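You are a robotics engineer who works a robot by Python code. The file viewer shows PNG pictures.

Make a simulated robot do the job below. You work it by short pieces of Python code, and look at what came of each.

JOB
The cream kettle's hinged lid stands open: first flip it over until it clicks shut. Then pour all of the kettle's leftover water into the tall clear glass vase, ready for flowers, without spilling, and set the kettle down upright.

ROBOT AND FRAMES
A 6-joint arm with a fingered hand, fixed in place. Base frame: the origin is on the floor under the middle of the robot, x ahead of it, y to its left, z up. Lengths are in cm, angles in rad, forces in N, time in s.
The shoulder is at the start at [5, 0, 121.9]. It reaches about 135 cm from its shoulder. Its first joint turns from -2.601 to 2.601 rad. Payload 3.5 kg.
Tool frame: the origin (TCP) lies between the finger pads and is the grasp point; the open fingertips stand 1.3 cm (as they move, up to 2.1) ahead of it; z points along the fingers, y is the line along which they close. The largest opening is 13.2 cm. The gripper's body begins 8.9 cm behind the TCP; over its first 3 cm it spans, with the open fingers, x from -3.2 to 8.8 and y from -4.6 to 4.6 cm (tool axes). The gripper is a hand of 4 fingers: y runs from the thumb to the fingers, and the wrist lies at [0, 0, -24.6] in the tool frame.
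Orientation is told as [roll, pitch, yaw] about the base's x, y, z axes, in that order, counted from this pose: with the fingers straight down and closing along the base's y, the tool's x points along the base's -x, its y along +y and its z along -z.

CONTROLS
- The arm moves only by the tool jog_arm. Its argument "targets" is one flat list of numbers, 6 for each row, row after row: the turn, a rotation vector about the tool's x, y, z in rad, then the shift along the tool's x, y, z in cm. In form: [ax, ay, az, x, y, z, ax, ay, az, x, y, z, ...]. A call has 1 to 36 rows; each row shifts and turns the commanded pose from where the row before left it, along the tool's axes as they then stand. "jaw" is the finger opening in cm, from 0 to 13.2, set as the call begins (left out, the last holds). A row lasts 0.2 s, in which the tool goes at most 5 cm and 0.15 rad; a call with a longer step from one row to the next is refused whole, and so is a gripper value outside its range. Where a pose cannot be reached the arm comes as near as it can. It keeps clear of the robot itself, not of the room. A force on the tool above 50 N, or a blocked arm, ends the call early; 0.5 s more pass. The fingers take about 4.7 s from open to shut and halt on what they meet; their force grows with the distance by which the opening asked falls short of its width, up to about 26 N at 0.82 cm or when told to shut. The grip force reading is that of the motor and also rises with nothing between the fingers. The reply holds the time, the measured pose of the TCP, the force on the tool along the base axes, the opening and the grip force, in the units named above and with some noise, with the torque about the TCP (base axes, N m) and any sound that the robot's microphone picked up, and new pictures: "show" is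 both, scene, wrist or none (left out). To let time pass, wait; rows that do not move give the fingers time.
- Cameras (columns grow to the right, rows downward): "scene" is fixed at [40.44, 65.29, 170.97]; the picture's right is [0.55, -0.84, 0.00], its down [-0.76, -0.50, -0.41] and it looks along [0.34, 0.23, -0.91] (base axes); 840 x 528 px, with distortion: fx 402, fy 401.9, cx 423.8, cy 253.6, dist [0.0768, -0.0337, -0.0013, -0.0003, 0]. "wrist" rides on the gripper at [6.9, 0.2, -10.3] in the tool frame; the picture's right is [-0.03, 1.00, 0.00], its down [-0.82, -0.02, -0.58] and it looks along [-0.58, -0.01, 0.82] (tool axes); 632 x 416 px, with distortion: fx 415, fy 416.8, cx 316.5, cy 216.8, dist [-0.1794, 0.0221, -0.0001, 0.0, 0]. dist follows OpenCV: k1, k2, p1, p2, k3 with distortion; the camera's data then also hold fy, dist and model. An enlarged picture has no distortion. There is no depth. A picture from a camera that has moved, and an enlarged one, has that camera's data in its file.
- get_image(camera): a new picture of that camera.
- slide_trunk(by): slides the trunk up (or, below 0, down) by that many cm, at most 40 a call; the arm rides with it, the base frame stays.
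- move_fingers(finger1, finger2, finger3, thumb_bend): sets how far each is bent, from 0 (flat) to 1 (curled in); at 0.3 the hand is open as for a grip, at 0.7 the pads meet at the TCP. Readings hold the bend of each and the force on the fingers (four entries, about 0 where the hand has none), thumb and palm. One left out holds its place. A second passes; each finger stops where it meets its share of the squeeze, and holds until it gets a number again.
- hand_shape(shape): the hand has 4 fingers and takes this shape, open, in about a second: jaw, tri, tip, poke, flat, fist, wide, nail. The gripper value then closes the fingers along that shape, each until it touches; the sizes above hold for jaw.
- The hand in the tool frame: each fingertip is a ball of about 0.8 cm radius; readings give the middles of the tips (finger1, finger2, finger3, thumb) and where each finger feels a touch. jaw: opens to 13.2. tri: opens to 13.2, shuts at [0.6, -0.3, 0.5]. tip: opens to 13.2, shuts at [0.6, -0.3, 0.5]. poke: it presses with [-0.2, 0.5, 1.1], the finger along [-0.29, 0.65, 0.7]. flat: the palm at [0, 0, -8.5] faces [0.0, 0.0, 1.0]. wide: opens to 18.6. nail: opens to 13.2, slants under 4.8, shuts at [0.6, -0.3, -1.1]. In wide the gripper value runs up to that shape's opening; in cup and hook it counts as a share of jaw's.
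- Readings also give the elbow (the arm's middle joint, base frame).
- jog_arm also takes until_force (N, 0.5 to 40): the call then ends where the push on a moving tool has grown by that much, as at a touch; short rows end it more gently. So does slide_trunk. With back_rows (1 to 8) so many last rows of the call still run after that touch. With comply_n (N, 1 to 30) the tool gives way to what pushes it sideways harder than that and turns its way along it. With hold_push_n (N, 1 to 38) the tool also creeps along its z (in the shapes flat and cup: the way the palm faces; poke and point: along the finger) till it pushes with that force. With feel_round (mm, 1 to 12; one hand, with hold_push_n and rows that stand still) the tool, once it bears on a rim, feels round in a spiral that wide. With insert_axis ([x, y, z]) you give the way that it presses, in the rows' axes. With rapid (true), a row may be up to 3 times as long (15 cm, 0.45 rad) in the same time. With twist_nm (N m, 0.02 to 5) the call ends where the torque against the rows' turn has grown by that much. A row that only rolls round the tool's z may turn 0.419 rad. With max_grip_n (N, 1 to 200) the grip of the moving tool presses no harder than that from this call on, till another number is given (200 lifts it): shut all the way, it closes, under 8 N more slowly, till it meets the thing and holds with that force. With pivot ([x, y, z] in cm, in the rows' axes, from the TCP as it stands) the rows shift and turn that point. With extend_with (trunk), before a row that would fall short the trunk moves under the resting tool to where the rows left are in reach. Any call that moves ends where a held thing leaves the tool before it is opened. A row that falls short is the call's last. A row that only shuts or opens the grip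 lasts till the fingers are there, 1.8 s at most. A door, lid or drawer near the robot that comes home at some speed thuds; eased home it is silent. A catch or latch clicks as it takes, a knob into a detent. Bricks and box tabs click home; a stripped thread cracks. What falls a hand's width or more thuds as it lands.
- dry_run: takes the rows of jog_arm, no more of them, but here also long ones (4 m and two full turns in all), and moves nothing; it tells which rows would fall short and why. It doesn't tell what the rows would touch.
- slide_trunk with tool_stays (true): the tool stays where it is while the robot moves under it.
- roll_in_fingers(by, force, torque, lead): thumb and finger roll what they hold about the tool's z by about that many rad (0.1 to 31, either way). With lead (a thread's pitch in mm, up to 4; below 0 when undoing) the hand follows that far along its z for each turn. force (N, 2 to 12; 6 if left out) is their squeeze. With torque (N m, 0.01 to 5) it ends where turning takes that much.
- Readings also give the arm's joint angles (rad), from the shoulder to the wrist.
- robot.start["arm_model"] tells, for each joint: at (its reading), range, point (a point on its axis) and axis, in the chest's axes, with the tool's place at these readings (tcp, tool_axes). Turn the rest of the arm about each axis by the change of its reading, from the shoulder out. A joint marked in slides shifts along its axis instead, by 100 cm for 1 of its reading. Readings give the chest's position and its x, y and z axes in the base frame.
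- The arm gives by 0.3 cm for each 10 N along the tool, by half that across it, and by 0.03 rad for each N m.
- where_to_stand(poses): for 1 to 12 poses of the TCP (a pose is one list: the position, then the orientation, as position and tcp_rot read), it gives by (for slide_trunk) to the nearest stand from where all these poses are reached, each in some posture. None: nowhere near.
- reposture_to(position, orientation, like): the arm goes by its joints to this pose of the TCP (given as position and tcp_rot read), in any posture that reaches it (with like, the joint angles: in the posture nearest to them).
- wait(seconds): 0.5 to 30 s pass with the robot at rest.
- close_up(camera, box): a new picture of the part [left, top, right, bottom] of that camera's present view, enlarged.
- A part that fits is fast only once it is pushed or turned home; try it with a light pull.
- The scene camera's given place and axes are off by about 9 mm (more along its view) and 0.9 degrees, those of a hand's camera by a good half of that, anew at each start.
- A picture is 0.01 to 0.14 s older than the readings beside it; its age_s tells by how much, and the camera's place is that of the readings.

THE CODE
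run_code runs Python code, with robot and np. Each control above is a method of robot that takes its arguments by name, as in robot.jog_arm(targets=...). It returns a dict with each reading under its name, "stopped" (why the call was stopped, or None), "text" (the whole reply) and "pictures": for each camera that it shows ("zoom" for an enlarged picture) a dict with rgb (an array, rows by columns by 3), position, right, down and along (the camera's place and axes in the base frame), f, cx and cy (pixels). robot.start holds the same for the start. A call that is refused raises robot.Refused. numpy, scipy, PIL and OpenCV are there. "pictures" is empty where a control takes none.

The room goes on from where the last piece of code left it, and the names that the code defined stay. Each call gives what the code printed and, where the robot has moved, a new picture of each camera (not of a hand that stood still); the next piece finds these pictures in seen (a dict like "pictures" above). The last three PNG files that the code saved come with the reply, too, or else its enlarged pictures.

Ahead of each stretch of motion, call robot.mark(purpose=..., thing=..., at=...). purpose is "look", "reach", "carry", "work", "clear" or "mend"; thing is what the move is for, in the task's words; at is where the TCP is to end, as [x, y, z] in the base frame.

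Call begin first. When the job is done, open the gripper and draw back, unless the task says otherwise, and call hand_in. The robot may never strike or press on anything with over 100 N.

Request:
begin()

```text
The code runs in /workdir/runs/start0.
time: 0.0
position: [93.64, 22.9, 97.35]
tcp_rot: [0.001, 0.002, 0.001]
force: [0.8, 0.2, -0.3]
torque: [-0.01, 0.0, -0.01]
grip_width: 13.18
gripper_force: 0.0
shape: jaw
bend: [0.3, 0.3, 0.3, 0.3]
finger forces: [0.1, 0.0, 0.0, 0.0, 0.0, 0.0]
fingertips: [[1.82, 7.37, 0.47], [-1.79, 7.4, 0.47], [-1.74, -7.37, 0.48], [1.83, -7.4, 0.52]]
joint angles: [-0.253, 0.0, 0.197, 0.237, 0.0, -1.571, -1.318]
elbow: [83.91, 20.65, 122.03]
trunk travel left (down, up): [-88.4, 8.6]
chest position: [-0.05, -0.02, 121.86]
chest axes: [[1.0, 0.0, 0.0], [0.0, 1.0, 0.0], [0.0, 0.0, 1.0]]
at 0 s; pictures: scene, wrist
```

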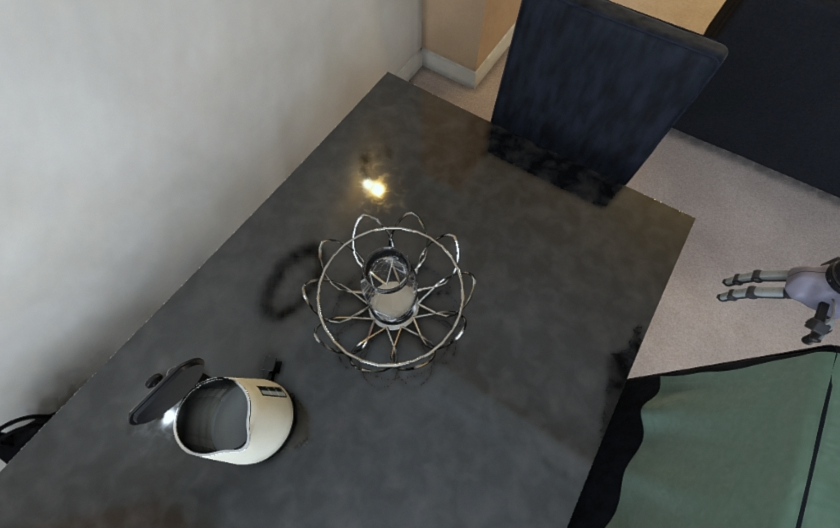

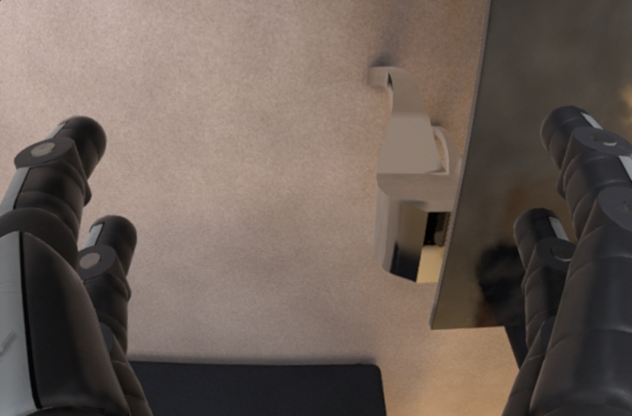

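```python
import json
from PIL import Image
s=robot.start
print({k:v for k,v in s.items() if k not in('pictures','text')})
for k,p in s['pictures'].items():
    print(k,{a:b for a,b in p.items() if a!='rgb'})
z1=robot.close_up(camera='scene',box=[110,330,320,480])
Image.fromarray(z1['pictures']['zoom']['rgb']).save('z1.png')
print({a:b for a,b in z1['pictures']['zoom'].items() if a!='rgb'}, z1['pictures']['zoom']['rgb'].shape)
z2=robot.close_up(camera='scene',box=[280,200,500,390])
Image.fromarray(z2['pictures']['zoom']['rgb']).save('z2.png')
print({a:b for a,b in z2['pictures']['zoom'].items() if a!='rgb'}, z2['pictures']['zoom']['rgb'].shape)
```

```text
{'stopped': None, 'time': 0.0, 'position': [93.64, 22.9, 97.35], 'tcp_rot': [0.001, 0.002, 0.001], 'force': [0.8, 0.2, -0.3], 'torque': [-0.01, 0.0, -0.01], 'grip_width': 13.18, 'gripper_force': 0.0, 'shape': 'jaw', 'bend': [0.3, 0.3, 0.3, 0.3], 'finger forces': [0.1, 0.0, 0.0, 0.0, 0.0, 0.0], 'fingertips': [[1.82, 7.37, 0.47], [-1.79, 7.4, 0.47], [-1.74, -7.37, 0.48], [1.83, -7.4, 0.52]], 'joint angles': [-0.253, 0.0, 0.197, 0.237, 0.0, -1.571, -1.318], 'elbow': [83.91, 20.65, 122.03], 'trunk travel left (down, up)': [-88.4, 8.6], 'chest position': [-0.05, -0.02, 121.86], 'chest axes': [[1.0, 0.0, 0.0], [0.0, 1.0, 0.0], [0.0, 0.0, 1.0]], 'arm_model': {'at': [-0.25272, 0.0, 0.19775, 0.23754, 0.0, -1.5708, -1.3179], 'range': [[-2.56563, 2.56563], [0.0, 0.0], [0.0, 0.31416], [0.0, 0.31416], [-2.86234, 2.86234], [-2.00713, 2.00713], [-3.00197, 3.00197]], 'point': [[5.0, 0.0, -11.0], [5.0, 0.0, 0.0], [59.0, 13.95, 0.0], [83.94, 20.39, 0.0], [83.94, 20.39, 0.0], [93.62, 22.89, 0.0], [93.62, 22.89, -6.5]], 'axis': [[0.0, 0.0, -1.0], [0.0, 0.0, 0.0], [0.9682, 0.2501, 0.0], [0.9682, 0.2501, 0.0], [0.9682, 0.2501, 0.0], [0.2501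, -0.9682, 0.0001], [0.0, -0.0001, -1.0]], 'slides': [False, False, True, True, False, False, False], 'tcp': [93.62, 22.89, -24.64], 'tool_axes': [[-1.0, 0.0001, 0.0], [0.0001, 1.0, -0.0001], [0.0, -0.0001, -1.0]]}}
scene {'position': array([ 40.44,  65.29, 170.97]), 'right': array([ 0.5483, -0.8363,  0.    ]), 'down': array([-0.7619, -0.4995, -0.4123]), 'along': array([ 0.3448,  0.2261, -0.911 ]), 'f': 402.0, 'cx': 423.8, 'cy': 253.6, 'fy': 401.9, 'dist': array([ 0.0768, -0.0337, -0.0013, -0.0003,  0.    ]), 'model': 'radial', 'age_s': 0.102}
wrist {'position': array([ 86.71,  23.06, 107.58]), 'right': array([ 0.024 ,  0.9997, -0.001 ]), 'down': array([ 0.8161, -0.019 ,  0.5777]), 'along': array([ 0.5775, -0.0146, -0.8162]), 'f': 415.0, 'cx': 316.5, 'cy': 216.8, 'fy': 416.8, 'dist': array([-1.794e-01,  2.210e-02, -1.000e-04,  0.000e+00,  0.000e+00]), 'model': 'radial', 'age_s': 0.109}
{'position': array([ 40.44,  65.29, 170.97]), 'right': array([ 0.5483, -0.8363,  0.    ]), 'down': array([-0.7619, -0.4995, -0.4123]), 'along': array([ 0.3448,  0.2261, -0.911 ]), 'f': 1433.2, 'cx': 1141.6, 'cy': -264.6, 'age_s': 0.102} (526, 840, 3)
{'position': array([ 40.44,  65.29, 170.97]), 'right': array([ 0.5483, -0.8363,  0.    ]), 'down': array([-0.7619, -0.4995, -0.4123]), 'along': array([ 0.3448,  0.2261, -0.911 ]), 'f': 1118.9, 'cx': 512.3, 'cy': 148.7, 'age_s': 0.102} (526, 840, 3)
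at 0 s; pictures: z1.png, z2.png
```

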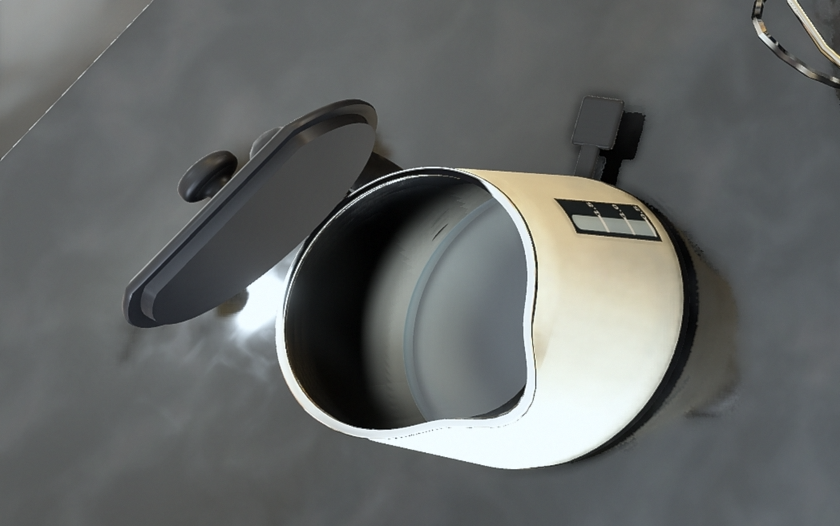

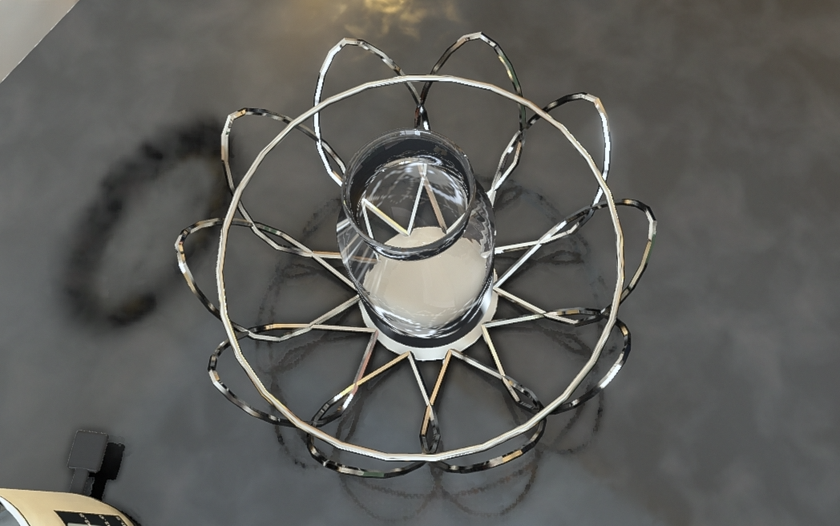

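```python
import cv2
from scipy.spatial.transform import Rotation as Rot
def ray(p,u,v):
    f=p['f'];fy=p.get('fy',f)
    if 'dist' in p and p['dist'] is not None:
        K=np.array([[f,0,p['cx']],[0,fy,p['cy']],[0,0,1.]])
        x,y=cv2.undistortPointsIter(np.array([[[u,v]]],float),K,np.array(p['dist'],float),None,None,(3,50,1e-9))[0,0]
    else: x,y=(u-p['cx'])/f,(v-p['cy'])/fy
    d=np.array(p['along'])+x*np.array(p['right'])+y*np.array(p['down'])
    return np.array(p['position'],float),d/np.linalg.norm(d)
def atz(p,u,v,z):
    o,d=ray(p,u,v);return o+d*(z-o[2])/d[2]
def proj(p,P):
    P=np.atleast_2d(np.array(P,float))-np.array(p['position'])
    c=np.stack([P@p['right'],P@p['down'],P@p['along']],1)
    x=c[:,0]/c[:,2];y=c[:,1]/c[:,2]
    if 'dist' in p and p['dist'] is not None:
        k1,k2,p1,p2,k3=p['dist'];r=x*x+y*y;g=1+k1*r+k2*r*r+k3*r**3
        x,y=x*g+2*p1*x*y+p2*(r+2*x*x),y*g+p1*(r+2*y*y)+2*p2*x*y
    return np.stack([p['cx']+p['f']*x,p['cy']+p.get('fy',p['f'])*y],1)
def tri(rs):
    A=np.zeros((3,3));b=np.zeros(3)
    for o,d in rs:
        M=np.eye(3)-np.outer(d,d);A+=M;b+=M@o
    P=np.linalg.solve(A,b)
    return P,[round(float(np.linalg.norm(np.cross(P-o,d))),2) for o,d in rs]
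np.set_printoptions(precision=2,suppress=True,linewidth=150)
S0=s['pictures']['scene'];W0=s['pictures']['wrist']
Z1=z1['pictures']['zoom'];Z2=z2['pictures']['zoom']
print(tri([ray(S0,695,218),ray(W0,432,328)]))
for z in (72,75,78):
    print(z,[atz(S0,*q,z) for q in [(695,218),(388,72),(570,524),(0,470)]])
    print([atz(W0,*q,z) for q in [(432,328),(490,2),(500,326)]])
print(proj(S0,[[93.64-1.82,22.9+7.37,97.35-.47],[93.64+1.79,22.9+7.4,97.35-.47]]))
def zoom(cam,box,name):
    r=robot.close_up(camera=cam,box=box)['pictures']['zoom'];Image.fromarray(r['rgb']).save(name);return r
Z3=zoom('scene',[700,240,840,350],'z3.png')
Z4=zoom('scene',[120,345,260,435],'z4.png')
Z5=zoom('scene',[320,243,460,335],'z5.png')
```

```text
(array([122.99,  35.2 ,  77.63]), [0.35, 0.35])
72 [array([127.5 ,  33.58,  72.  ]), array([126.88, 136.22,  72.  ]), array([43.82, 32.11, 72.  ]), array([-12.75, 136.82,  72.  ])]
[array([130.42,  37.46,  72.  ]), array([90.66, 37.21, 72.  ]), array([130.78,  47.2 ,  72.  ])]
75 [array([124.86,  34.54,  75.  ]), array([124.26, 134.07,  75.  ]), array([43.72, 33.11, 75.  ]), array([-11.14, 134.65,  75.  ])]
[array([126.74,  36.25,  75.  ]), array([90.33, 36.02, 75.  ]), array([127.06,  45.16,  75.  ])]
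78 [array([122.22,  35.51,  78.  ]), array([121.64, 131.92,  78.  ]), array([43.62, 34.12, 78.  ]), array([ -9.53, 132.48,  78.  ])]
[array([123.05,  35.03,  78.  ]), array([90.  , 34.83, 78.  ]), array([123.35,  43.13,  78.  ])]
[[732.11 301.02]
 [737.69 285.67]]
at 0 s; pictures: z3.png, z4.png, z5.png
```

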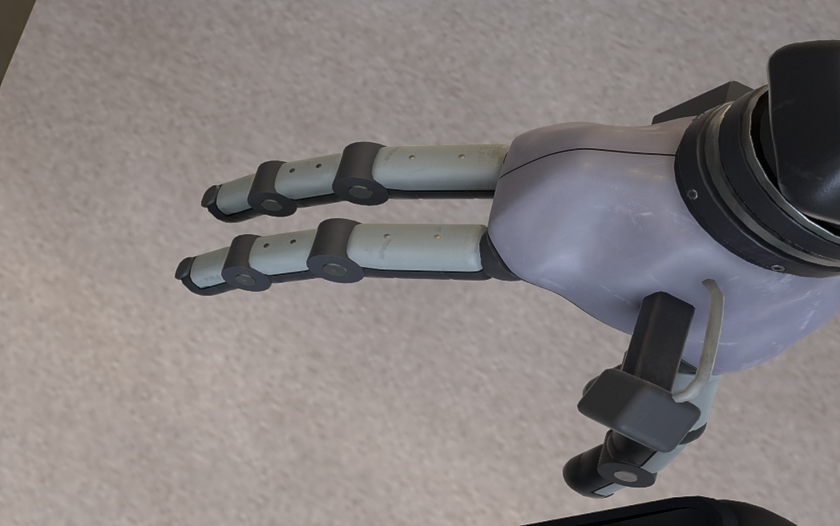

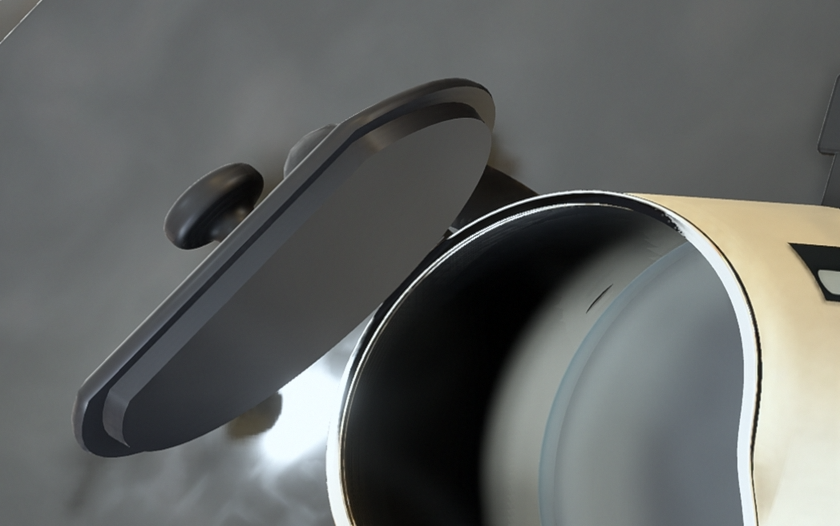

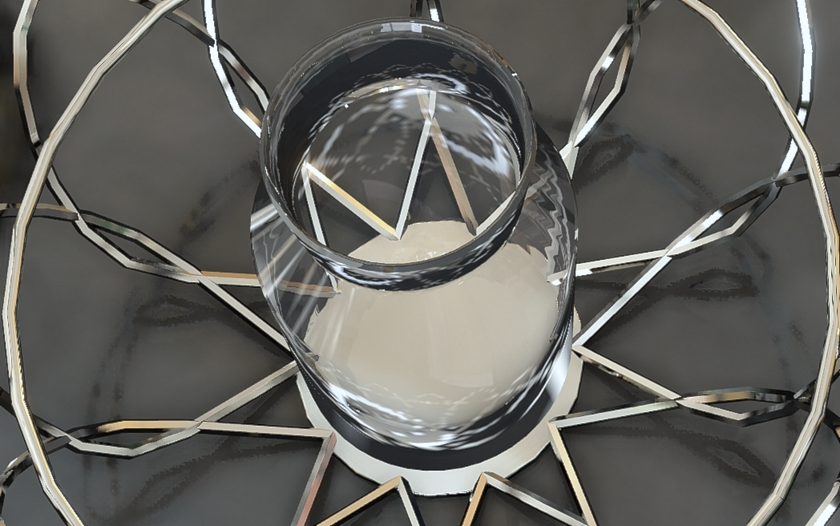

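```python
print(proj(Z3,[[93.64-1.82,22.9+7.37,97.35-.47],[93.64+1.79,22.9+7.4,97.35-.47]]))
def circ(p,pts,z):
    P=np.array([atz(p,u,v,z)[:2] for u,v in pts])
    A=np.c_[2*P,np.ones(len(P))];c=np.linalg.lstsq(A,(P**2).sum(1),rcond=None)[0]
    r=np.sqrt(c[2]+c[0]**2+c[1]**2)
    return c[:2],round(r,2),round(float(np.std(np.linalg.norm(P-c[:2],axis=1)-r)),3)
rim=[(276,330),(285,378),(312,413),(345,434),(290,272),(330,212),(380,178),(435,167),(480,176),(515,205),(533,245)]
bot=[(612,186),(655,212),(678,255),(685,300),(675,355),(645,405),(600,445),(560,464),(520,469)]
for z in (76,78,80,82): print('bot',z,circ(Z1,bot,z))
for z in (90,92,94,96,98,100,102): print('rim',z,circ(Z1,rim,z),'spout',atz(Z1,524,416,z))
vm=[(260,145),(275,85),(330,35),(400,18),(470,35),(520,85),(537,145),(520,205),(470,255),(400,272),(330,258),(278,210)]
vb=[(296,370),(320,440),(380,485),(440,496),(500,483),(555,435),(582,365)]
for z in (76,78): print('vb',z,circ(Z5,vb,z))
for z in (92,95,98,101,104): print('vm',z,circ(Z5,vm,z))
ring=[(220,265),(245,178),(320,105),(430,77),(530,107),(600,180),(621,260),(600,350),(530,428),(420,458),(310,430),(240,355)]
for z in (82,85,88,91): print('ring',z,circ(Z2,ring,z))
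```

```text
[[247.32 291.3 ]
 [273.09 218.09]]
bot 76 (array([23.6, 97.8]), np.float64(8.28), 0.052)
bot 78 (array([23.96, 97.12]), np.float64(8.1), 0.051)
bot 80 (array([24.31, 96.43]), np.float64(7.93), 0.05)
bot 82 (array([24.67, 95.75]), np.float64(7.75), 0.049)
rim 90 (array([22.71, 99.87]), np.float64(6.69), 0.032) spout [21.91 90.84 90.  ]
rim 92 (array([23.14, 99.02]), np.float64(6.52), 0.031) spout [22.37 90.21 92.  ]
rim 94 (array([23.58, 98.17]), np.float64(6.36), 0.031) spout [22.83 89.58 94.  ]
rim 96 (array([24.02, 97.31]), np.float64(6.19), 0.03) spout [23.28 88.95 96.  ]
rim 98 (array([24.46, 96.46]), np.float64(6.03), 0.029) spout [23.74 88.32 98.  ]
rim 100 (array([24.9, 95.6]), np.float64(5.86), 0.028) spout [ 24.2   87.69 100.  ]
rim 102 (array([25.33, 94.75]), np.float64(5.7), 0.027) spout [ 24.66  87.06 102.  ]
vb 76 (array([60.76, 87.46]), np.float64(6.13), 0.03)
vb 78 (array([60.33, 86.99]), np.float64(6.0), 0.03)
vm 92 (array([63.2 , 89.69]), np.float64(5.13), 0.064)
vm 95 (array([62.34, 88.76]), np.float64(4.93), 0.061)
vm 98 (array([61.47, 87.84]), np.float64(4.74), 0.059)
vm 101 (array([60.61, 86.91]), np.float64(4.54), 0.056)
vm 104 (array([59.74, 85.98]), np.float64(4.35), 0.054)
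ring 82 (array([61.8 , 88.46]), np.float64(16.74), 0.113)
ring 85 (array([61.08, 87.68]), np.float64(16.18), 0.109)
ring 88 (array([60.36, 86.9 ]), np.float64(15.62), 0.106)
ring 91 (array([59.64, 86.12]), np.float64(15.05), 0.102)
at 0 s; pictures: none, as the robot has not moved
```

```python
R0=np.array([[-1,0,0],[0,1,0],[0,0,-1.]]).T
def Rof(rpy): return Rot.from_euler('xyz',rpy).as_matrix()@R0
def rpyof(R): return Rot.from_matrix(R@R0.T).as_euler('xyz')
def frame(z,xhint):
    z=np.array(z,float);z/=np.linalg.norm(z);x=np.array(xhint,float);x-=z*(x@z);x/=np.linalg.norm(x)
    return np.c_[x,np.cross(z,x),z]
def rows_from(p0,Ra,poses):
    out=[]
    for p,R in poses:
        out+=list(Rot.from_matrix(Ra.T@R).as_rotvec())+list(Ra.T@(p-p0));p0,Ra=p,R
    return [float(v) for v in out]
def wrist(p,R):
    w=p-24.64*R[:,2];return np.array([np.hypot(w[0]-5,w[1]),np.degrees(np.arctan2(w[1],w[0]-5)),w[2]])
cp=np.array(s['position']);cR=Rof([0,0,0])
for t in ([0,0,0,0,0,-8],[0,0,0,0,0,-12],[0,0,0,0,0,15],[0,0,0,0,0,30],[0,1.0,0,0,0,0]):
    print(t,robot.dry_run(targets=t)['text'])
c=np.array([24,97.2,0]);h=np.array([0.08,1,0]);h/=np.linalg.norm(h);n=np.array([h[1],-h[0],0])
def onplane(p,u,v,c,n):
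    o,d=ray(p,u,v);return o+d*((c-o)@n)/(d@n)
for nm,q in dict(corner=(315,160),low=(500,190),knob=(212,205),hinge=(410,272),lidtop=(205,255)).items():
    P=onplane(Z4,*q,c,n);print(nm,P,(P-c)@h)
for z in (100,102,104): print(z,atz(Z4,480,88,z),atz(Z4,85,448,z))
```

```text
[0, 0, 0, 0, 0, -8] would fall short: row 1 (row 1: the arm can't take that pose from this posture; short by 8.1 cm and 0.0 rad; no clear posture reaches the last pose from here; with extend_with the robot looks for a place from which the rows are in reach)
fingertips at the last pose, as now bent (base frame): [[91.8, 30.3, 104.8], [95.4, 30.3, 104.8], [95.4, 15.5, 104.8], [91.8, 15.5, 104.8]]
[0, 0, 0, 0, 0, -12] would fall short: row 1 (row 1: the arm can't take that pose from this posture; short by 12.1 cm and 0.0 rad; no clear posture reaches the last pose from here; with extend_with the robot looks for a place from which the rows are in reach)
fingertips at the last pose, as now bent (base frame): [[91.8, 30.3, 108.8], [95.4, 30.3, 108.8], [95.4, 15.5, 108.8], [91.8, 15.5, 108.8]]
[0, 0, 0, 0, 0, 15] would fall short: row 1 (row 1: the arm can't take that pose from this posture; short by 14.9 cm and 0.0 rad; the last pose is in reach with the trunk moved by -15.0 cm; with extend_with the robot looks for a place from which the rows are in reach)
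fingertips at the last pose, as now bent (base frame): [[91.8, 30.3, 81.8], [95.4, 30.3, 81.8], [95.4, 15.5, 81.8], [91.8, 15.5, 81.8]]
[0, 0, 0, 0, 0, 30] would fall short: row 1 (row 1: the arm can't take that pose from this posture; short by 29.9 cm and 0.0 rad; the last pose is in reach with the trunk moved by -30.0 cm; with extend_with the robot looks for a place from which the rows are in reach)
fingertips at the last pose, as now bent (base frame): [[91.8, 30.3, 66.8], [95.4, 30.3, 66.8], [95.4, 15.5, 66.8], [91.8, 15.5, 66.8]]
[0, 1.0, 0, 0, 0, 0] would fall short: row 1 (row 1: the arm can't take that pose from this posture; short by 0.2 cm and 0.855 rad; no clear posture reaches the last pose from here; with extend_with the robot looks for a place from which the rows are in reach)
fingertips at the last pose, as now bent (base frame): [[92.2, 30.3, 98.5], [94.2, 30.3, 95.5], [94.2, 15.5, 95.5], [92.2, 15.5, 98.5]]
corner [ 24.96 109.17  94.58] 12.008741008031633
low [ 25.08 110.76  80.49] 13.603077030073978
knob [ 24.62 104.92 104.47] 7.7405588538152
hinge [ 24.51 103.54  95.9 ] 6.356614978234888
lidtop [ 24.41 102.28 107.56] 5.094993492699288
100 [ 30.15 103.56 100.  ] [ 17.17 105.51 100.  ]
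102 [ 30.44 102.48 102.  ] [ 17.82 104.38 102.  ]
104 [ 30.73 101.41 104.  ] [ 18.48 103.24 104.  ]
at 0 s; pictures: scene, wrist
```

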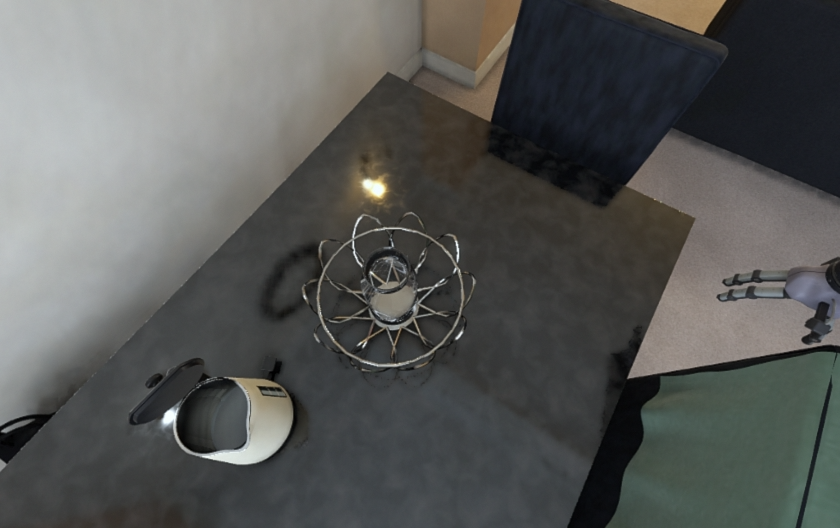

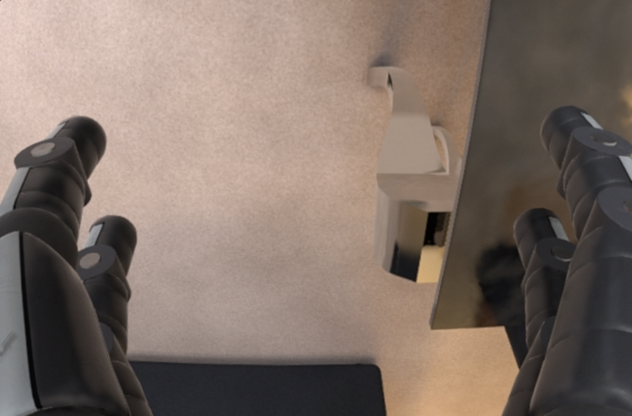

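```python
for t in ([0,0,0,0,0,-0.5],[0,0,0,0,0,-1],[0,0,0,0,0,-2],[0,0,0,0,0,-4],[0,0,0,0,0,2],[0,0,0,0,0,4],[0,0,0,0,0,-1]*7,[0,0,0,0,0,1]*12):
    r=robot.dry_run(targets=t);print(len(t)//6,t[:6],r['text'].split('\n')[0])
print({k:v for k,v in r.items() if k!='text'})
print(robot.where_to_stand(poses=[[25,107,94,0,0,-1.57]])['text'])
print(robot.where_to_stand(poses=[[25,109,94,0,0,-1.57]])['text'])
print(robot.where_to_stand(poses=[[25,100,105,0,0,-1.57]])['text'])
print(robot.where_to_stand(poses=[[25,100,103,0,0,-1.57]])['text'])
```

```text
1 [0, 0, 0, 0, 0, -0.5] would fall short: row 1 (row 1: the arm can't take that pose from this posture; short by 0.5 cm and 0.0 rad; no clear posture reaches the last pose from here; with extend_with the robot looks for a place from which the rows are in reach)
1 [0, 0, 0, 0, 0, -1] would fall short: row 1 (row 1: the arm can't take that pose from this posture; short by 1.0 cm and 0.0 rad; no clear posture reaches the last pose from here; with extend_with the robot looks for a place from which the rows are in reach)
1 [0, 0, 0, 0, 0, -2] would fall short: row 1 (row 1: the arm can't take that pose from this posture; short by 2.0 cm and 0.0 rad; no clear posture reaches the last pose from here; with extend_with the robot looks for a place from which the rows are in reach)
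1 [0, 0, 0, 0, 0, -4] would fall short: row 1 (row 1: the arm can't take that pose from this posture; short by 4.1 cm and 0.0 rad; no clear posture reaches the last pose from here; with extend_with the robot looks for a place from which the rows are in reach)
1 [0, 0, 0, 0, 0, 2] would fall short: row 1 (row 1: the arm can't take that pose from this posture; short by 2.0 cm and 0.0 rad; no clear posture reaches the last pose from here; with extend_with the robot looks for a place from which the rows are in reach)
1 [0, 0, 0, 0, 0, 4] would fall short: row 1 (row 1: the arm can't take that pose from this posture; short by 3.9 cm and 0.0 rad; no clear posture reaches the last pose from here; with extend_with the robot looks for a place from which the rows are in reach)
7 [0, 0, 0, 0, 0, -1] would fall short: row 1, 2, 3, 4, 5, 6, 7 (row 1: the arm can't take that pose from this posture; short by 1.0 cm and 0.0 rad; no clear posture reaches the last pose from here; with extend_with the robot looks for a place from which the rows are in reach)
12 [0, 0, 0, 0, 0, 1] would fall short: row 1, 2, 3, 4, 5, 6, 7, 8, 9, 10, 11, 12 (row 1: the arm can't take that pose from this posture; short by 1.0 cm and 0.0 rad; no clear posture reaches the last pose from here; with extend_with the robot looks for a place from which the rows are in reach)
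{'stopped': None, 'would fall short': "row 1, 2, 3, 4, 5, 6, 7, 8, 9, 10, 11, 12 (row 1: the arm can't take that pose from this posture; short by 1.0 cm and 0.0 rad; no clear posture reaches the last pose from here; with extend_with the robot looks for a place from which the rows are in reach)", 'fingertips at the last pose, as now bent (base frame)': [[91.8, 30.3, 84.8], [95.4, 30.3, 84.8], [95.4, 15.5, 84.8], [91.8, 15.5, 84.8]], 'pictures': {}}
by: None
by: None
by: None
by: None
at 0 s; pictures: scene, wrist
```

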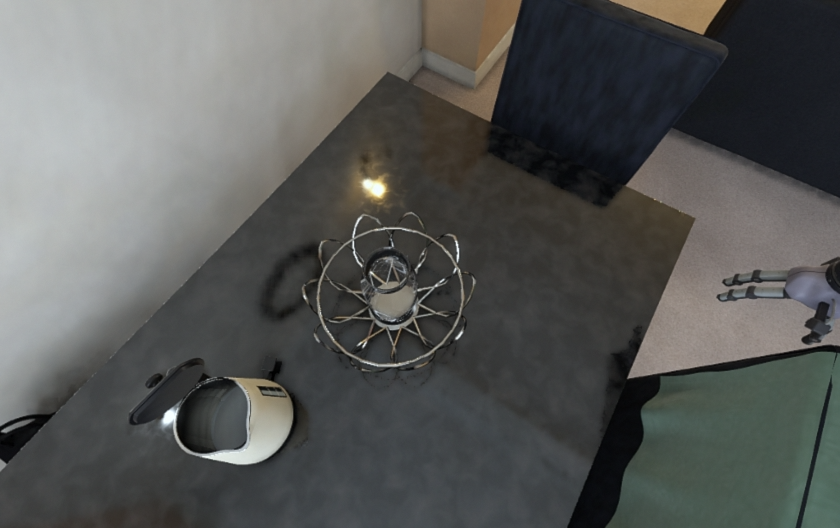

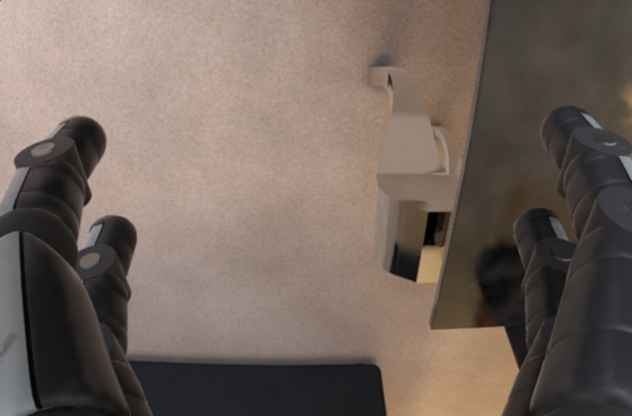

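```python
AM=s['arm_model']
def fk(q,zc):
    # q: 7 readings
    R=np.eye(3);t=np.zeros(3)
    for i in range(7):
        a=np.array(AM['axis'][i],float);d=q[i]-AM['at'][i]
        if np.linalg.norm(a)<.5: continue
        a/=np.linalg.norm(a)
        if AM['slides'][i]: t=t+R@(a*d*100)
        else:
            Ri=Rot.from_rotvec(a*d).as_matrix();p=np.array(AM['point'][i],float)
            t=t+R@(p-Ri@p);R=R@Ri
    return R@np.array(AM['tcp'])+t+[0,0,zc],R@np.array(AM['tool_axes']).T
RW0=np.hypot(93.62-5,22.89)-19.775-23.754
def Q(az,rad,roll,pitch,tw): # az deg
    e=(rad-RW0)/200;return np.array([-np.radians(az),0,e,e,roll,pitch,tw])
def ik(p,R):
    rad,az,zc=wrist(p,R);a=np.radians(az)
    er=np.array([np.cos(a),np.sin(a),0]);et=np.array([-np.sin(a),np.cos(a),0]);z=R[:,2]
    pitch=-np.arccos(np.clip(z@er,-1,1));roll=np.arctan2(z@et,-z[2])
    _,R1=fk(Q(az,rad,roll,pitch,0),zc)
    tw=np.arctan2(R[:,0]@R1[:,1],R[:,0]@R1[:,0])
    return np.array([az,rad,roll,pitch,tw,zc])
def FK(j): return fk(Q(*j[:5]),j[5])
print(RW0,RW0+62.83,fk(s['joint angles'],121.95))
j0=ik(cp,cR);print(j0,FK(j0))
for rad in (108,109,110,110.5,111,112):
    js=[j0+(np.array([79,rad,0,-1.57,1.47,j0[5]])-j0)*k/10 for k in range(1,11)]
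    r=robot.dry_run(targets=rows_from(cp,cR,[FK(j) for j in js]));print(rad,r['text'].split('\n')[0])
js=[j0+(np.array([70,105,1.2,-1.3,-1.3,j0[5]])-j0)*k/10 for k in range(1,11)]
r=robot.dry_run(targets=rows_from(cp,cR,[FK(j) for j in js]));print(r['text'],FK(js[-1]),ik(*FK(js[-1])))
```

```text
47.99944639782761 110.82944639782761 (array([93.48, 22.88, 97.31]), array([[-1., -0., -0.],
       [-0.,  1., -0.],
       [ 0., -0., -1.]]))
[ 14.49  91.55   0.    -1.57  -1.32 121.99] (array([93.64, 22.9 , 97.35]), array([[-1., -0.,  0.],
       [-0.,  1., -0.],
       [-0., -0., -1.]]))
108 every row is in reach
109 every row is in reach
110 every row is in reach
110.5 every row is in reach
111 every row is in reach
112 would fall short: row 10 (row 10: joint 2, 3 at its end (1 is at the shoulder); short by 3.2 cm and 0.035 rad; no clear posture reaches the last pose from here; with extend_with the robot looks for a place from which the rows are in reach)
every row is in reach
fingertips at the last pose, as now bent (base frame): [[19.5, 113.8, 120.2], [21.8, 116.6, 119.7], [24.4, 111.6, 106.0], [22.1, 108.8, 106.6]] (array([ 22.37, 112.43, 113.39]), array([[-0.63, -0.18, -0.75],
       [-0.76,  0.34,  0.56],
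       [ 0.16,  0.92, -0.35]])) [ 70.   105.     1.2   -1.3   -1.3  121.99]
at 0 s; pictures: scene, wrist
```

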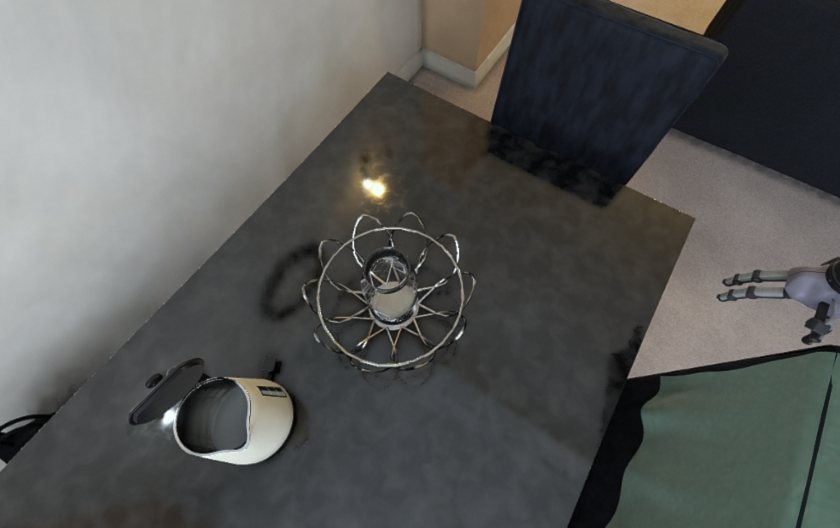

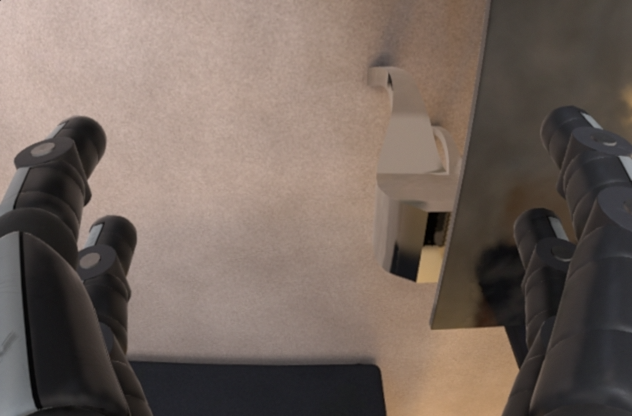

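```python
CT=dict(position=cR.T@(W0['position']-cp),right=cR.T@W0['right'],down=cR.T@W0['down'],along=cR.T@W0['along'])
def wcam(p,R):
    d={k:W0[k] for k in('f','fy','cx','cy','dist')}
    d['position']=p+R@CT['position']
    for k in('right','down','along'): d[k]=R@CT[k]
    return d
pts=[[60.5,87,101],[60.5,87,77],[24,97,96],[24,97,78],[25,110,88],[24,104,108]]
for j in ([33,102,1.25,-1.62,-0.15,122],[35,102,1.3,-1.7,0,122],[34,100,1.25,-1.65,0,122],[55,110,1.2,-1.45,0,122],[58,110,1.15,-1.4,0,122],[57,110,1.15,-1.4,0.2,122],[57,110,1.15,-1.4,-0.2,122]):
    p,R=FK(j);w=wcam(p,R);print(j,p,R[:,2],w['position']);print(proj(w,pts).round().tolist())
```

```text
[33, 102, 1.25, -1.62, -0.15, 122] [ 76.81  74.48 114.24] [-0.56  0.77 -0.32] [ 80.61  67.93 124.  ]
[[240.0, 111.0], [248.0, 258.0], [115.0, -1.0], [137.0, 95.0], [192.0, 17.0], [144.0, -94.0]]
[35, 102, 1.3, -1.7, 0, 122] [ 72.45  75.97 115.46] [-0.65  0.71 -0.27] [ 78.19  70.35 124.85]
[[308.0, 173.0], [322.0, 308.0], [176.0, 54.0], [205.0, 144.0], [253.0, 64.0], [196.0, -42.0]]
[34, 100, 1.25, -1.65, 0, 122] [ 73.25  74.16 114.25] [-0.59  0.74 -0.31] [ 78.24  68.5  124.04]
[[298.0, 133.0], [314.0, 275.0], [154.0, 28.0], [186.0, 120.0], [231.0, 37.0], [171.0, -69.0]]
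[55, 110, 1.2, -1.45, 0, 122] [ 51.12 105.62 113.13] [-0.69  0.63 -0.36] [ 56.21 100.74 123.28]
[[138.0, 733.0], [229.0, 594.0], [42.0, 183.0], [114.0, 272.0], [185.0, 171.0], [55.0, 33.0]]
[58, 110, 1.15, -1.4, 0, 122] [ 46.71 108.58 112.08] [-0.67  0.62 -0.4 ] [ 51.3  103.86 122.53]
[[-138.0, 1811.0], [225.0, 626.0], [15.0, 209.0], [99.0, 291.0], [175.0, 187.0], [21.0, 48.0]]
[57, 110, 1.15, -1.4, 0.2, 122] [ 48.6  107.84 112.08] [-0.66  0.63 -0.4 ] [ 54.08 104.01 122.47]
[[202.0, 974.0], [310.0, 616.0], [55.0, 241.0], [149.0, 309.0], [201.0, 197.0], [30.0, 90.0]]
[57, 110, 1.15, -1.4, -0.2, 122] [ 48.6  107.84 112.08] [-0.66  0.63 -0.4 ] [ 52.22 101.98 122.34]
[[-317.0, 1509.0], [135.0, 595.0], [-21.0, 138.0], [45.0, 241.0], [139.0, 146.0], [21.0, -26.0]]
at 0 s; pictures: none, as the robot has not moved
```

```python
from scipy.interpolate import PchipInterpolator
ST=dict(p=cp.copy(),R=cR.copy());LOG=[]
def sample(fn,dmax=4.2,amax=0.125,ease=True,nmin=2):
    ts=np.linspace(0,1,201);P=[fn(t) for t in ts]
    c=np.r_[0,np.cumsum([max(np.linalg.norm(b[0]-a[0])/dmax,Rot.from_matrix(a[1].T@b[1]).magnitude()/amax,1e-9) for a,b in zip(P,P[1:])])]
    n=max(nmin,int(np.ceil(c[-1])))
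    while True:
        w=np.ones(n)
        if ease: w=np.minimum(1,np.minimum(np.arange(1,n+1),np.arange(n,0,-1))/3.)
        if w.sum()>=c[-1]: break
        n+=1
    return [fn(np.interp(v,c,ts)) for v in np.cumsum(w)/w.sum()*c[-1]]
def jpath(js,**k):
    js=np.array(js,float);P=[FK(j) for j in js]
    d=np.r_[0,np.cumsum([max(np.linalg.norm(b[0]-a[0]),30*Rot.from_matrix(a[1].T@b[1]).magnitude(),1e-3) for a,b in zip(P,P[1:])])]
    f=PchipInterpolator(d/d[-1],js);return sample(lambda t:FK(f(t)),**k)
def show(r):
    LOG.append(r)
    print({k:v for k,v in r.items() if k not in('pictures','text','chest axes','elbow','trunk travel left (down, up)')})
def sync(r): ST['p']=np.array(r['position']);ST['R']=Rof(r['tcp_rot'])
def go(poses,check=True,**k):
    rows=rows_from(ST['p'],ST['R'],poses)
    if check:
        t=robot.dry_run(targets=rows)['text']
        if not t.startswith('every'): print(t);return None
    r=robot.jog_arm(targets=rows,**k);show(r)
    if r['stopped']: sync(r)
    else:
        ST['p'],ST['R']=poses[-1]
        print('rows',len(poses),'err',np.array(r['position'])-ST['p'],np.round(Rot.from_matrix(Rof(r['tcp_rot'])@ST['R'].T).as_rotvec()*57.3,2))
    return r
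def jnow(): return ik(ST['p'],ST['R'])
j1=[35,102,1.3,-1.7,0,j0[5]]
robot.mark(purpose='reach',thing="the kettle's hinged lid",at=[24,110,105])
r=go(jpath([j0,j1]))
```

```text
{'stopped': None, 'time': 1.9, 'position': [87.96, 45.57, 99.97], 'tcp_rot': [0.329, 0.341, -0.286], 'force': [0.0, 0.4, 0.3], 'torque': [0.03, -0.01, -0.02], 'grip_width': 13.18, 'gripper_force': 0.0, 'shape': 'jaw', 'bend': [0.3, 0.3, 0.3, 0.3], 'finger forces': [0.0, 0.1, 0.0, 0.1, 0.1, 0.1], 'fingertips': [[1.82, 7.37, 0.47], [-1.79, 7.4, 0.47], [-1.74, -7.37, 0.48], [1.83, -7.4, 0.52]], 'joint angles': [-0.386, 0.0, 0.216, 0.255, 0.468, -1.616, -0.833], 'out of reach, approached as far as the arm can': "row 7 (row 7: the arm can't take that pose from this posture; short by 1.0 cm and 0.035 rad)", "joints allow a turn about the tool's z of": [3.84, -2.094], 'chest position': [-0.06, -0.04, 121.86]}
rows 17 err [ 15.51 -30.4  -15.48] [-16.33 -54.54  15.44]
at 2 s; pictures: scene, wrist
```

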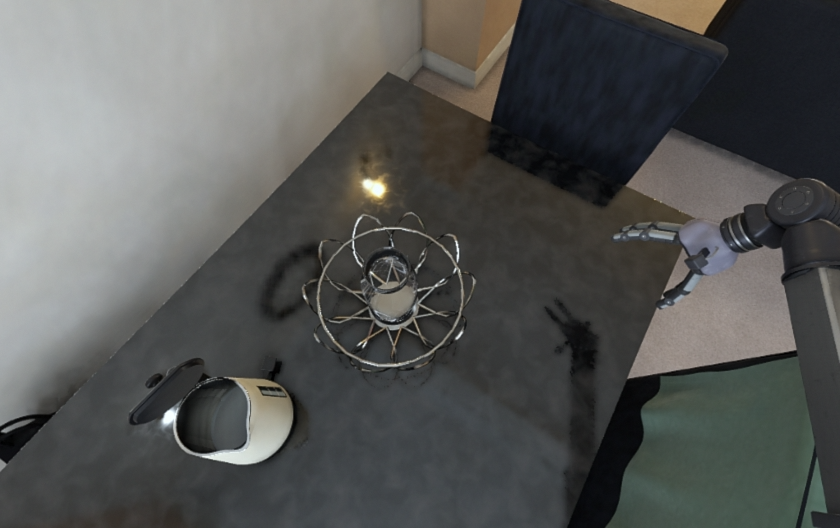

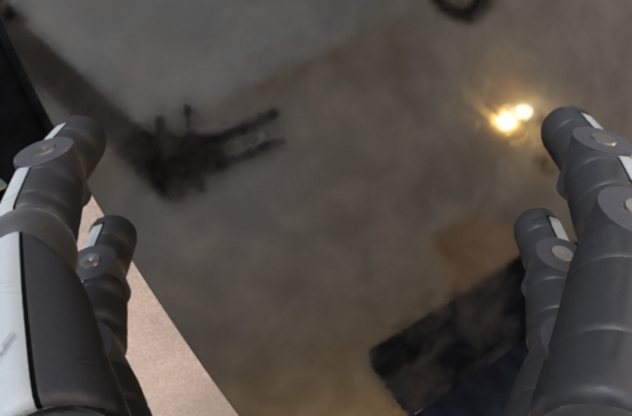

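```python
print(r['text'])
PP=jpath([j0,j1])
np.set_printoptions(precision=3)
for p,R in PP[4:9]: print(p,rpyof(R),Q(*ik(p,R)[:5]))
sync(r);print(jnow(),fk(r['joint angles'],121.9)[0],rpyof(fk(r['joint angles'],121.9)[1]))
W1=seen['wrist'];S1=seen['scene'];r1=r
# dry-run tolerance in height
for dz in (-0.3,-0.2,-0.15,-0.1,-0.05,0,0.05,0.1,0.15,0.2,0.3):
    print(dz,robot.dry_run(targets=rows_from(ST['p'],ST['R'],[(ST['p']+[0,0,dz],ST['R'])]))['text'][:260])
```

```text
time: 1.9
position: [87.96, 45.57, 99.97]
tcp_rot: [0.329, 0.341, -0.286]
force: [0.0, 0.4, 0.3]
torque: [0.03, -0.01, -0.02]
grip_width: 13.18
gripper_force: 0.0
shape: jaw
bend: [0.3, 0.3, 0.3, 0.3]
finger forces: [0.0, 0.1, 0.0, 0.1, 0.1, 0.1]
fingertips: [[1.82, 7.37, 0.47], [-1.79, 7.4, 0.47], [-1.74, -7.37, 0.48], [1.83, -7.4, 0.52]]
joint angles: [-0.386, 0.0, 0.216, 0.255, 0.468, -1.616, -0.833]
elbow: [84.05, 32.07, 121.86]
out of reach, approached as far as the arm can: row 7 (row 7: the arm can't take that pose from this posture; short by 1.0 cm and 0.035 rad)
joints allow a turn about the tool's z of: [3.84, -2.094]
trunk travel left (down, up): [-88.4, 8.6]
chest position: [-0.06, -0.04, 121.86]
chest axes: [[1.0, 0.0, 0.0001], [0.0, 1.0, 0.0001], [-0.0001, -0.0001, 1.0]]
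[90.255 38.944 98.684] [ 0.26   0.206 -0.21 ] [-0.344  0.     0.231  0.231  0.329 -1.604 -0.984]
[89.094 42.825 99.431] [ 0.307  0.282 -0.252] [-0.366  0.     0.234  0.234  0.412 -1.612 -0.9  ]
[ 87.818  46.634 100.341] [ 0.346  0.366 -0.289] [-0.389  0.     0.238  0.238  0.496 -1.62  -0.815]
[ 86.433  50.362 101.413] [ 0.376  0.456 -0.323] [-0.413  0.     0.241  0.241  0.58  -1.628 -0.73 ]
[ 84.944  53.999 102.646] [ 0.397  0.553 -0.355] [-0.436  0.     0.245  0.245  0.665 -1.637 -0.643]
[ 22.055  95.159   0.467  -1.618  -0.831 121.946] [87.889 45.675 99.932] [ 0.331  0.34  -0.284]
-0.3 every row is in reach
fingertips at the last pose, as now bent (base frame): [[89.1, 52.8, 102.4], [92.4, 51.9, 101.2], [86.9, 38.9, 96.7], [83.7, 39.8, 97.9]]
-0.2 every row is in reach
fingertips at the last pose, as now bent (base frame): [[89.1, 52.8, 102.5], [92.4, 51.9, 101.3], [86.9, 38.9, 96.8], [83.7, 39.8, 98.0]]
-0.15 every row is in reach
fingertips at the last pose, as now bent (base frame): [[89.1, 52.8, 102.6], [92.4, 51.9, 101.4], [86.9, 38.9, 96.8], [83.7, 39.8, 98.0]]
-0.1 every row is in reach
fingertips at the last pose, as now bent (base frame): [[89.1, 52.8, 102.6], [92.4, 51.9, 101.4], [86.9, 38.9, 96.9], [83.7, 39.8, 98.1]]
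-0.05 every row is in reach
fingertips at the last pose, as now bent (base frame): [[89.1, 52.8, 102.7], [92.4, 51.9, 101.5], [86.9, 38.9, 96.9], [83.7, 39.8, 98.1]]
0 every row is in reach
fingertips at the last pose, as now bent (base frame): [[89.1, 52.8, 102.7], [92.4, 51.9, 101.5], [86.9, 38.9, 97.0], [83.7, 39.8, 98.2]]
0.05 every row is in reach
fingertips at the last pose, as now bent (base frame): [[89.1, 52.8, 102.8], [92.4, 51.9, 101.6], [86.9, 38.9, 97.0], [83.7, 39.8, 98.2]]
0.1 every row is in reach
fingertips at the last pose, as now bent (base frame): [[89.1, 52.8, 102.8], [92.4, 51.9, 101.6], [87.0, 38.9, 97.1], [83.7, 39.8, 98.3]]
0.15 every row is in reach
fingertips at the last pose, as now bent (base frame): [[89.1, 52.8, 102.9], [92.4, 51.9, 101.7], [86.9, 38.9, 97.1], [83.7, 39.8, 98.3]]
0.2 every row is in reach
fingertips at the last pose, as now bent (base frame): [[89.1, 52.8, 102.9], [92.4, 51.9, 101.7], [86.9, 38.9, 97.2], [83.7, 39.8, 98.4]]
0.3 would fall short: row 1 (row 1: the arm can't take that pose from this posture; short by 0.4 cm and 0.0 rad; no clear posture reaches the last pose from here; it does with the tool turned by [0.105, -0.209, -0.122] rad about the base axes; with extend_with the
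at 2 s; pictures: scene, wrist
```

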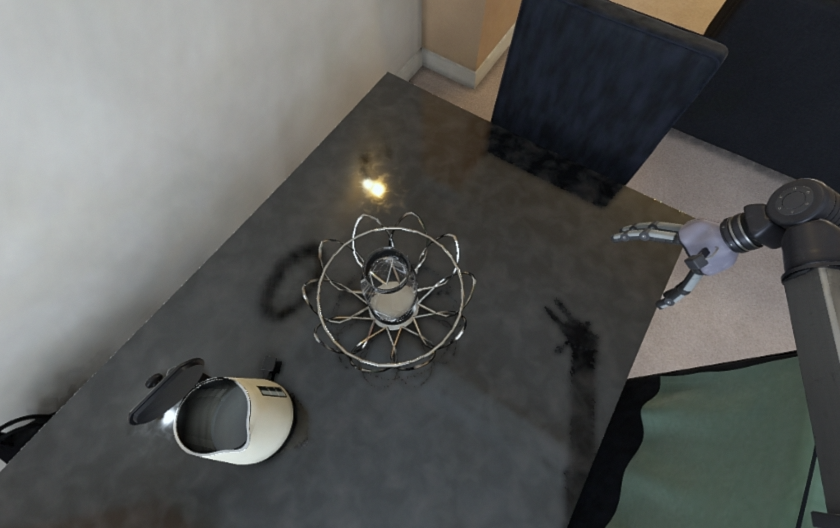

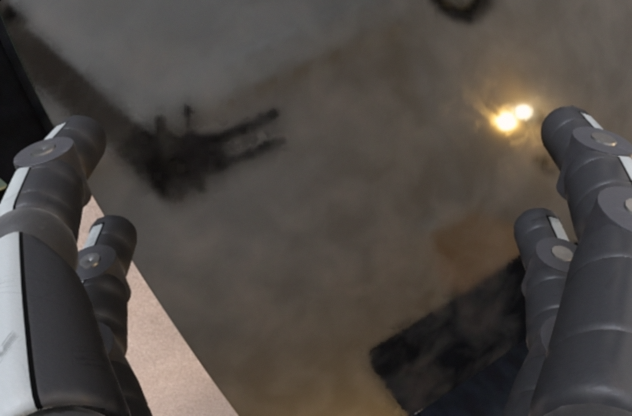

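```python
import time
def okrows(poses): return robot.dry_run(targets=rows_from(ST['p'],ST['R'],poses))['text'].startswith('every')
jc=jnow();j1[5]=jc[5]
PP=jpath([jc,j1]);print(len(PP))
t0=time.time()
for n_ in (2,5,9,len(PP)):
    res=[]
    for dz in np.arange(-0.6,0.61,0.05):
        res.append(int(okrows([(p+[0,0,dz],R) for p,R in PP[:n_]])))
    print(n_,''.join(map(str,res)),time.time()-t0)
```

```text
12
2 0000111111111100000000000 7.8537437915802
5 0000111111111100000000000 15.38688063621521
9 0000111111111000000000000 24.010437965393066
12 0000111111110000000000000 33.26069402694702
at 2 s; pictures: scene, wrist
```

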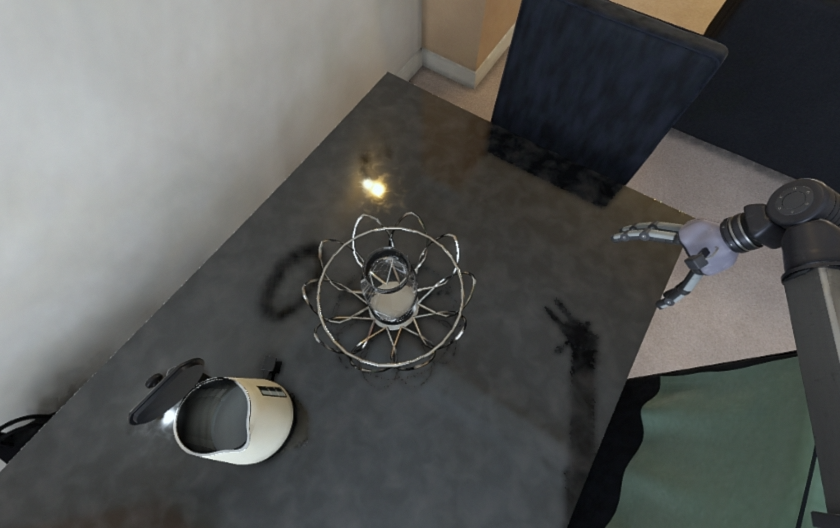

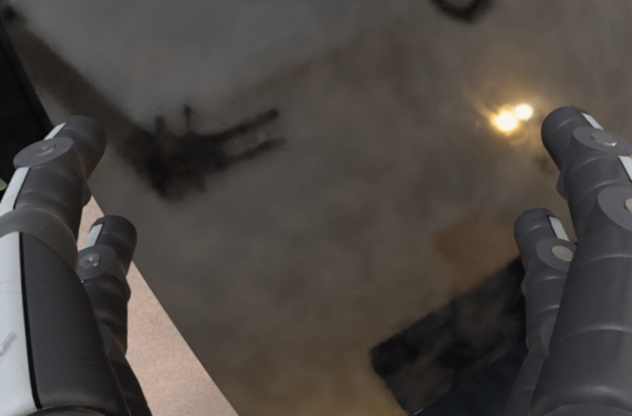

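```python
FT='fingertips at the last pose, as now bent (base frame)'
def cmdpose(tips):
    M=[];C=[]
    for ax in range(3):
        v=[]
        for sg in (1,-1):
            t=[0]*6;t[3+ax]=sg*350.
            v.append(np.mean(robot.dry_run(targets=t)[FT],0))
        M.append((v[0]-v[1])/700);C.append((v[0]+v[1])/2)
    U,_,Vt=np.linalg.svd(np.array(M).T);R=U@Vt
    return np.mean(C,0)-R@np.mean(tips,0),R
for i in range(2):
    p,R=cmdpose(r['fingertips']);print(p,rpyof(R),ik(p,R))
ST['p'],ST['R']=p,R
jc=jnow()
for zc in np.arange(121.5,122.31,0.05):
    a=jc.copy();a[5]=zc;j1[5]=zc
    PP=jpath([a,j1]);print(round(zc,2),okrows(PP[:2]),okrows(PP))
```

```text
Traceback (most recent call last):
  File "code11", line 13, in <module>
    p,R=cmdpose(r['fingertips']);print(p,rpyof(R),ik(p,R))
        ~~~~~~~^^^^^^^^^^^^^^^^^
  File "code11", line 8, in cmdpose
    v.append(np.mean(robot.dry_run(targets=t)[FT],0))
                     ~~~~~~~~~~~~~^^^^^^^^^^^
Refused: 350.0 is not a number from -150 to 150
at 2 s; pictures: none, as the robot has not moved
```

```python
def cmdpose(tips):
    M=[];C=[]
    for ax in range(3):
        v=[]
        for sg in (1,-1):
            t=[0]*6;t[3+ax]=sg*130.
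            v.append(np.mean(robot.dry_run(targets=t*3)[FT],0))
        M.append((v[0]-v[1])/780);C.append((v[0]+v[1])/2)
    U,_,Vt=np.linalg.svd(np.array(M).T);R=U@Vt
    return np.mean(C,0)-R@np.mean(tips,0),R
np.set_printoptions(precision=4)
for i in range(2):
    p,R=cmdpose(r['fingertips']);print(p,rpyof(R),ik(p,R))
ST['p'],ST['R']=p,R
jc=jnow()
for zc in np.arange(121.5,122.31,0.05):
    a=jc.copy();a[5]=zc;j1[5]=zc
    PP=jpath([a,j1]);print(round(zc,2),okrows(PP[:2]),okrows(PP))
np.set_printoptions(precision=2)
```

```text
[ 88.1643  45.6343 100.2757] [ 0.334   0.3424 -0.2808] [ 21.987   95.3728   0.4715  -1.6184  -0.8365 122.2026]
[ 88.1643  45.6343 100.2757] [ 0.334   0.3424 -0.2808] [ 21.987   95.3728   0.4715  -1.6184  -0.8365 122.2026]
121.5 False False
121.55 False False
121.6 False False
121.65 False False
121.7 False False
121.75 False False
121.8 True True
121.85 True True
121.9 True True
121.95 True True
122.0 True True
122.05 True True
122.1 True True
122.15 True True
122.2 True True
122.25 True True
122.3 False False
at 2 s; pictures: scene, wrist
```

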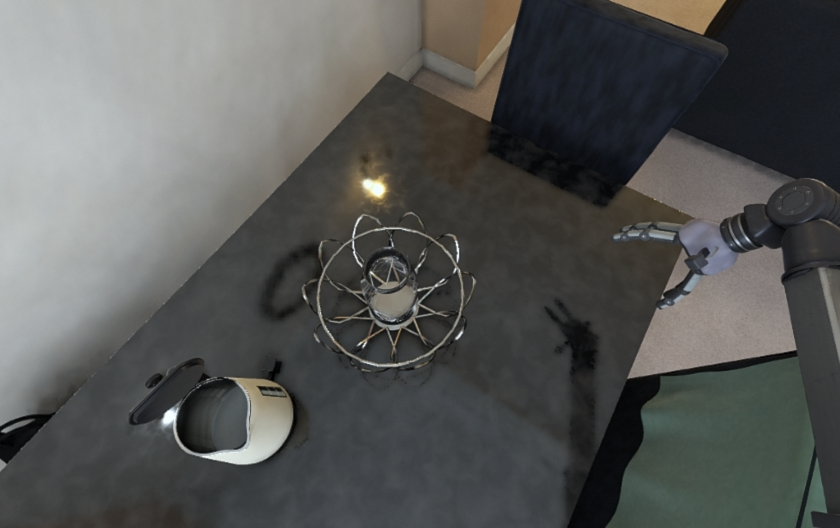

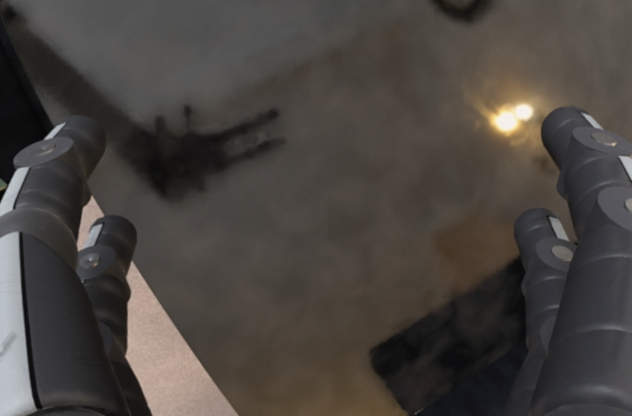

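```python
def resync():
    ST['p'],ST['R']=cmdpose(LOG[-1]['fingertips'])
def ZC(): return LOG[-1]['chest position'][2]+0.15
def jstart():
    resync();j=jnow();j[5]=ZC();return j
ja=jstart();j1[5]=ZC()
r=go(jpath([ja,j1]))
resync();print(jnow())
```

```text
{'stopped': None, 'time': 4.8, 'position': [72.37, 75.97, 115.33], 'tcp_rot': [-0.135, 1.301, -0.963], 'force': [1.1, -0.7, -0.3], 'torque': [-0.01, 0.0, -0.04], 'grip_width': 13.18, 'gripper_force': 0.1, 'shape': 'jaw', 'bend': [0.3, 0.3, 0.3, 0.3], 'finger forces': [0.0, 0.0, 0.0, 0.1, 0.0, 0.0], 'fingertips': [[1.82, 7.37, 0.47], [-1.79, 7.4, 0.47], [-1.74, -7.37, 0.48], [1.83, -7.4, 0.52]], 'joint angles': [-0.611, 0.0, 0.253, 0.288, 1.3, -1.702, 0.0], "joints allow a turn about the tool's z of": [2.967, -2.967], 'chest position': [-0.05, -0.02, 121.88]}
rows 12 err [-0.08 -0.   -0.14] [0.   0.11 0.14]
[ 35.02 101.99   1.3   -1.7    0.   121.99]
at 5 s; pictures: scene, wrist
```

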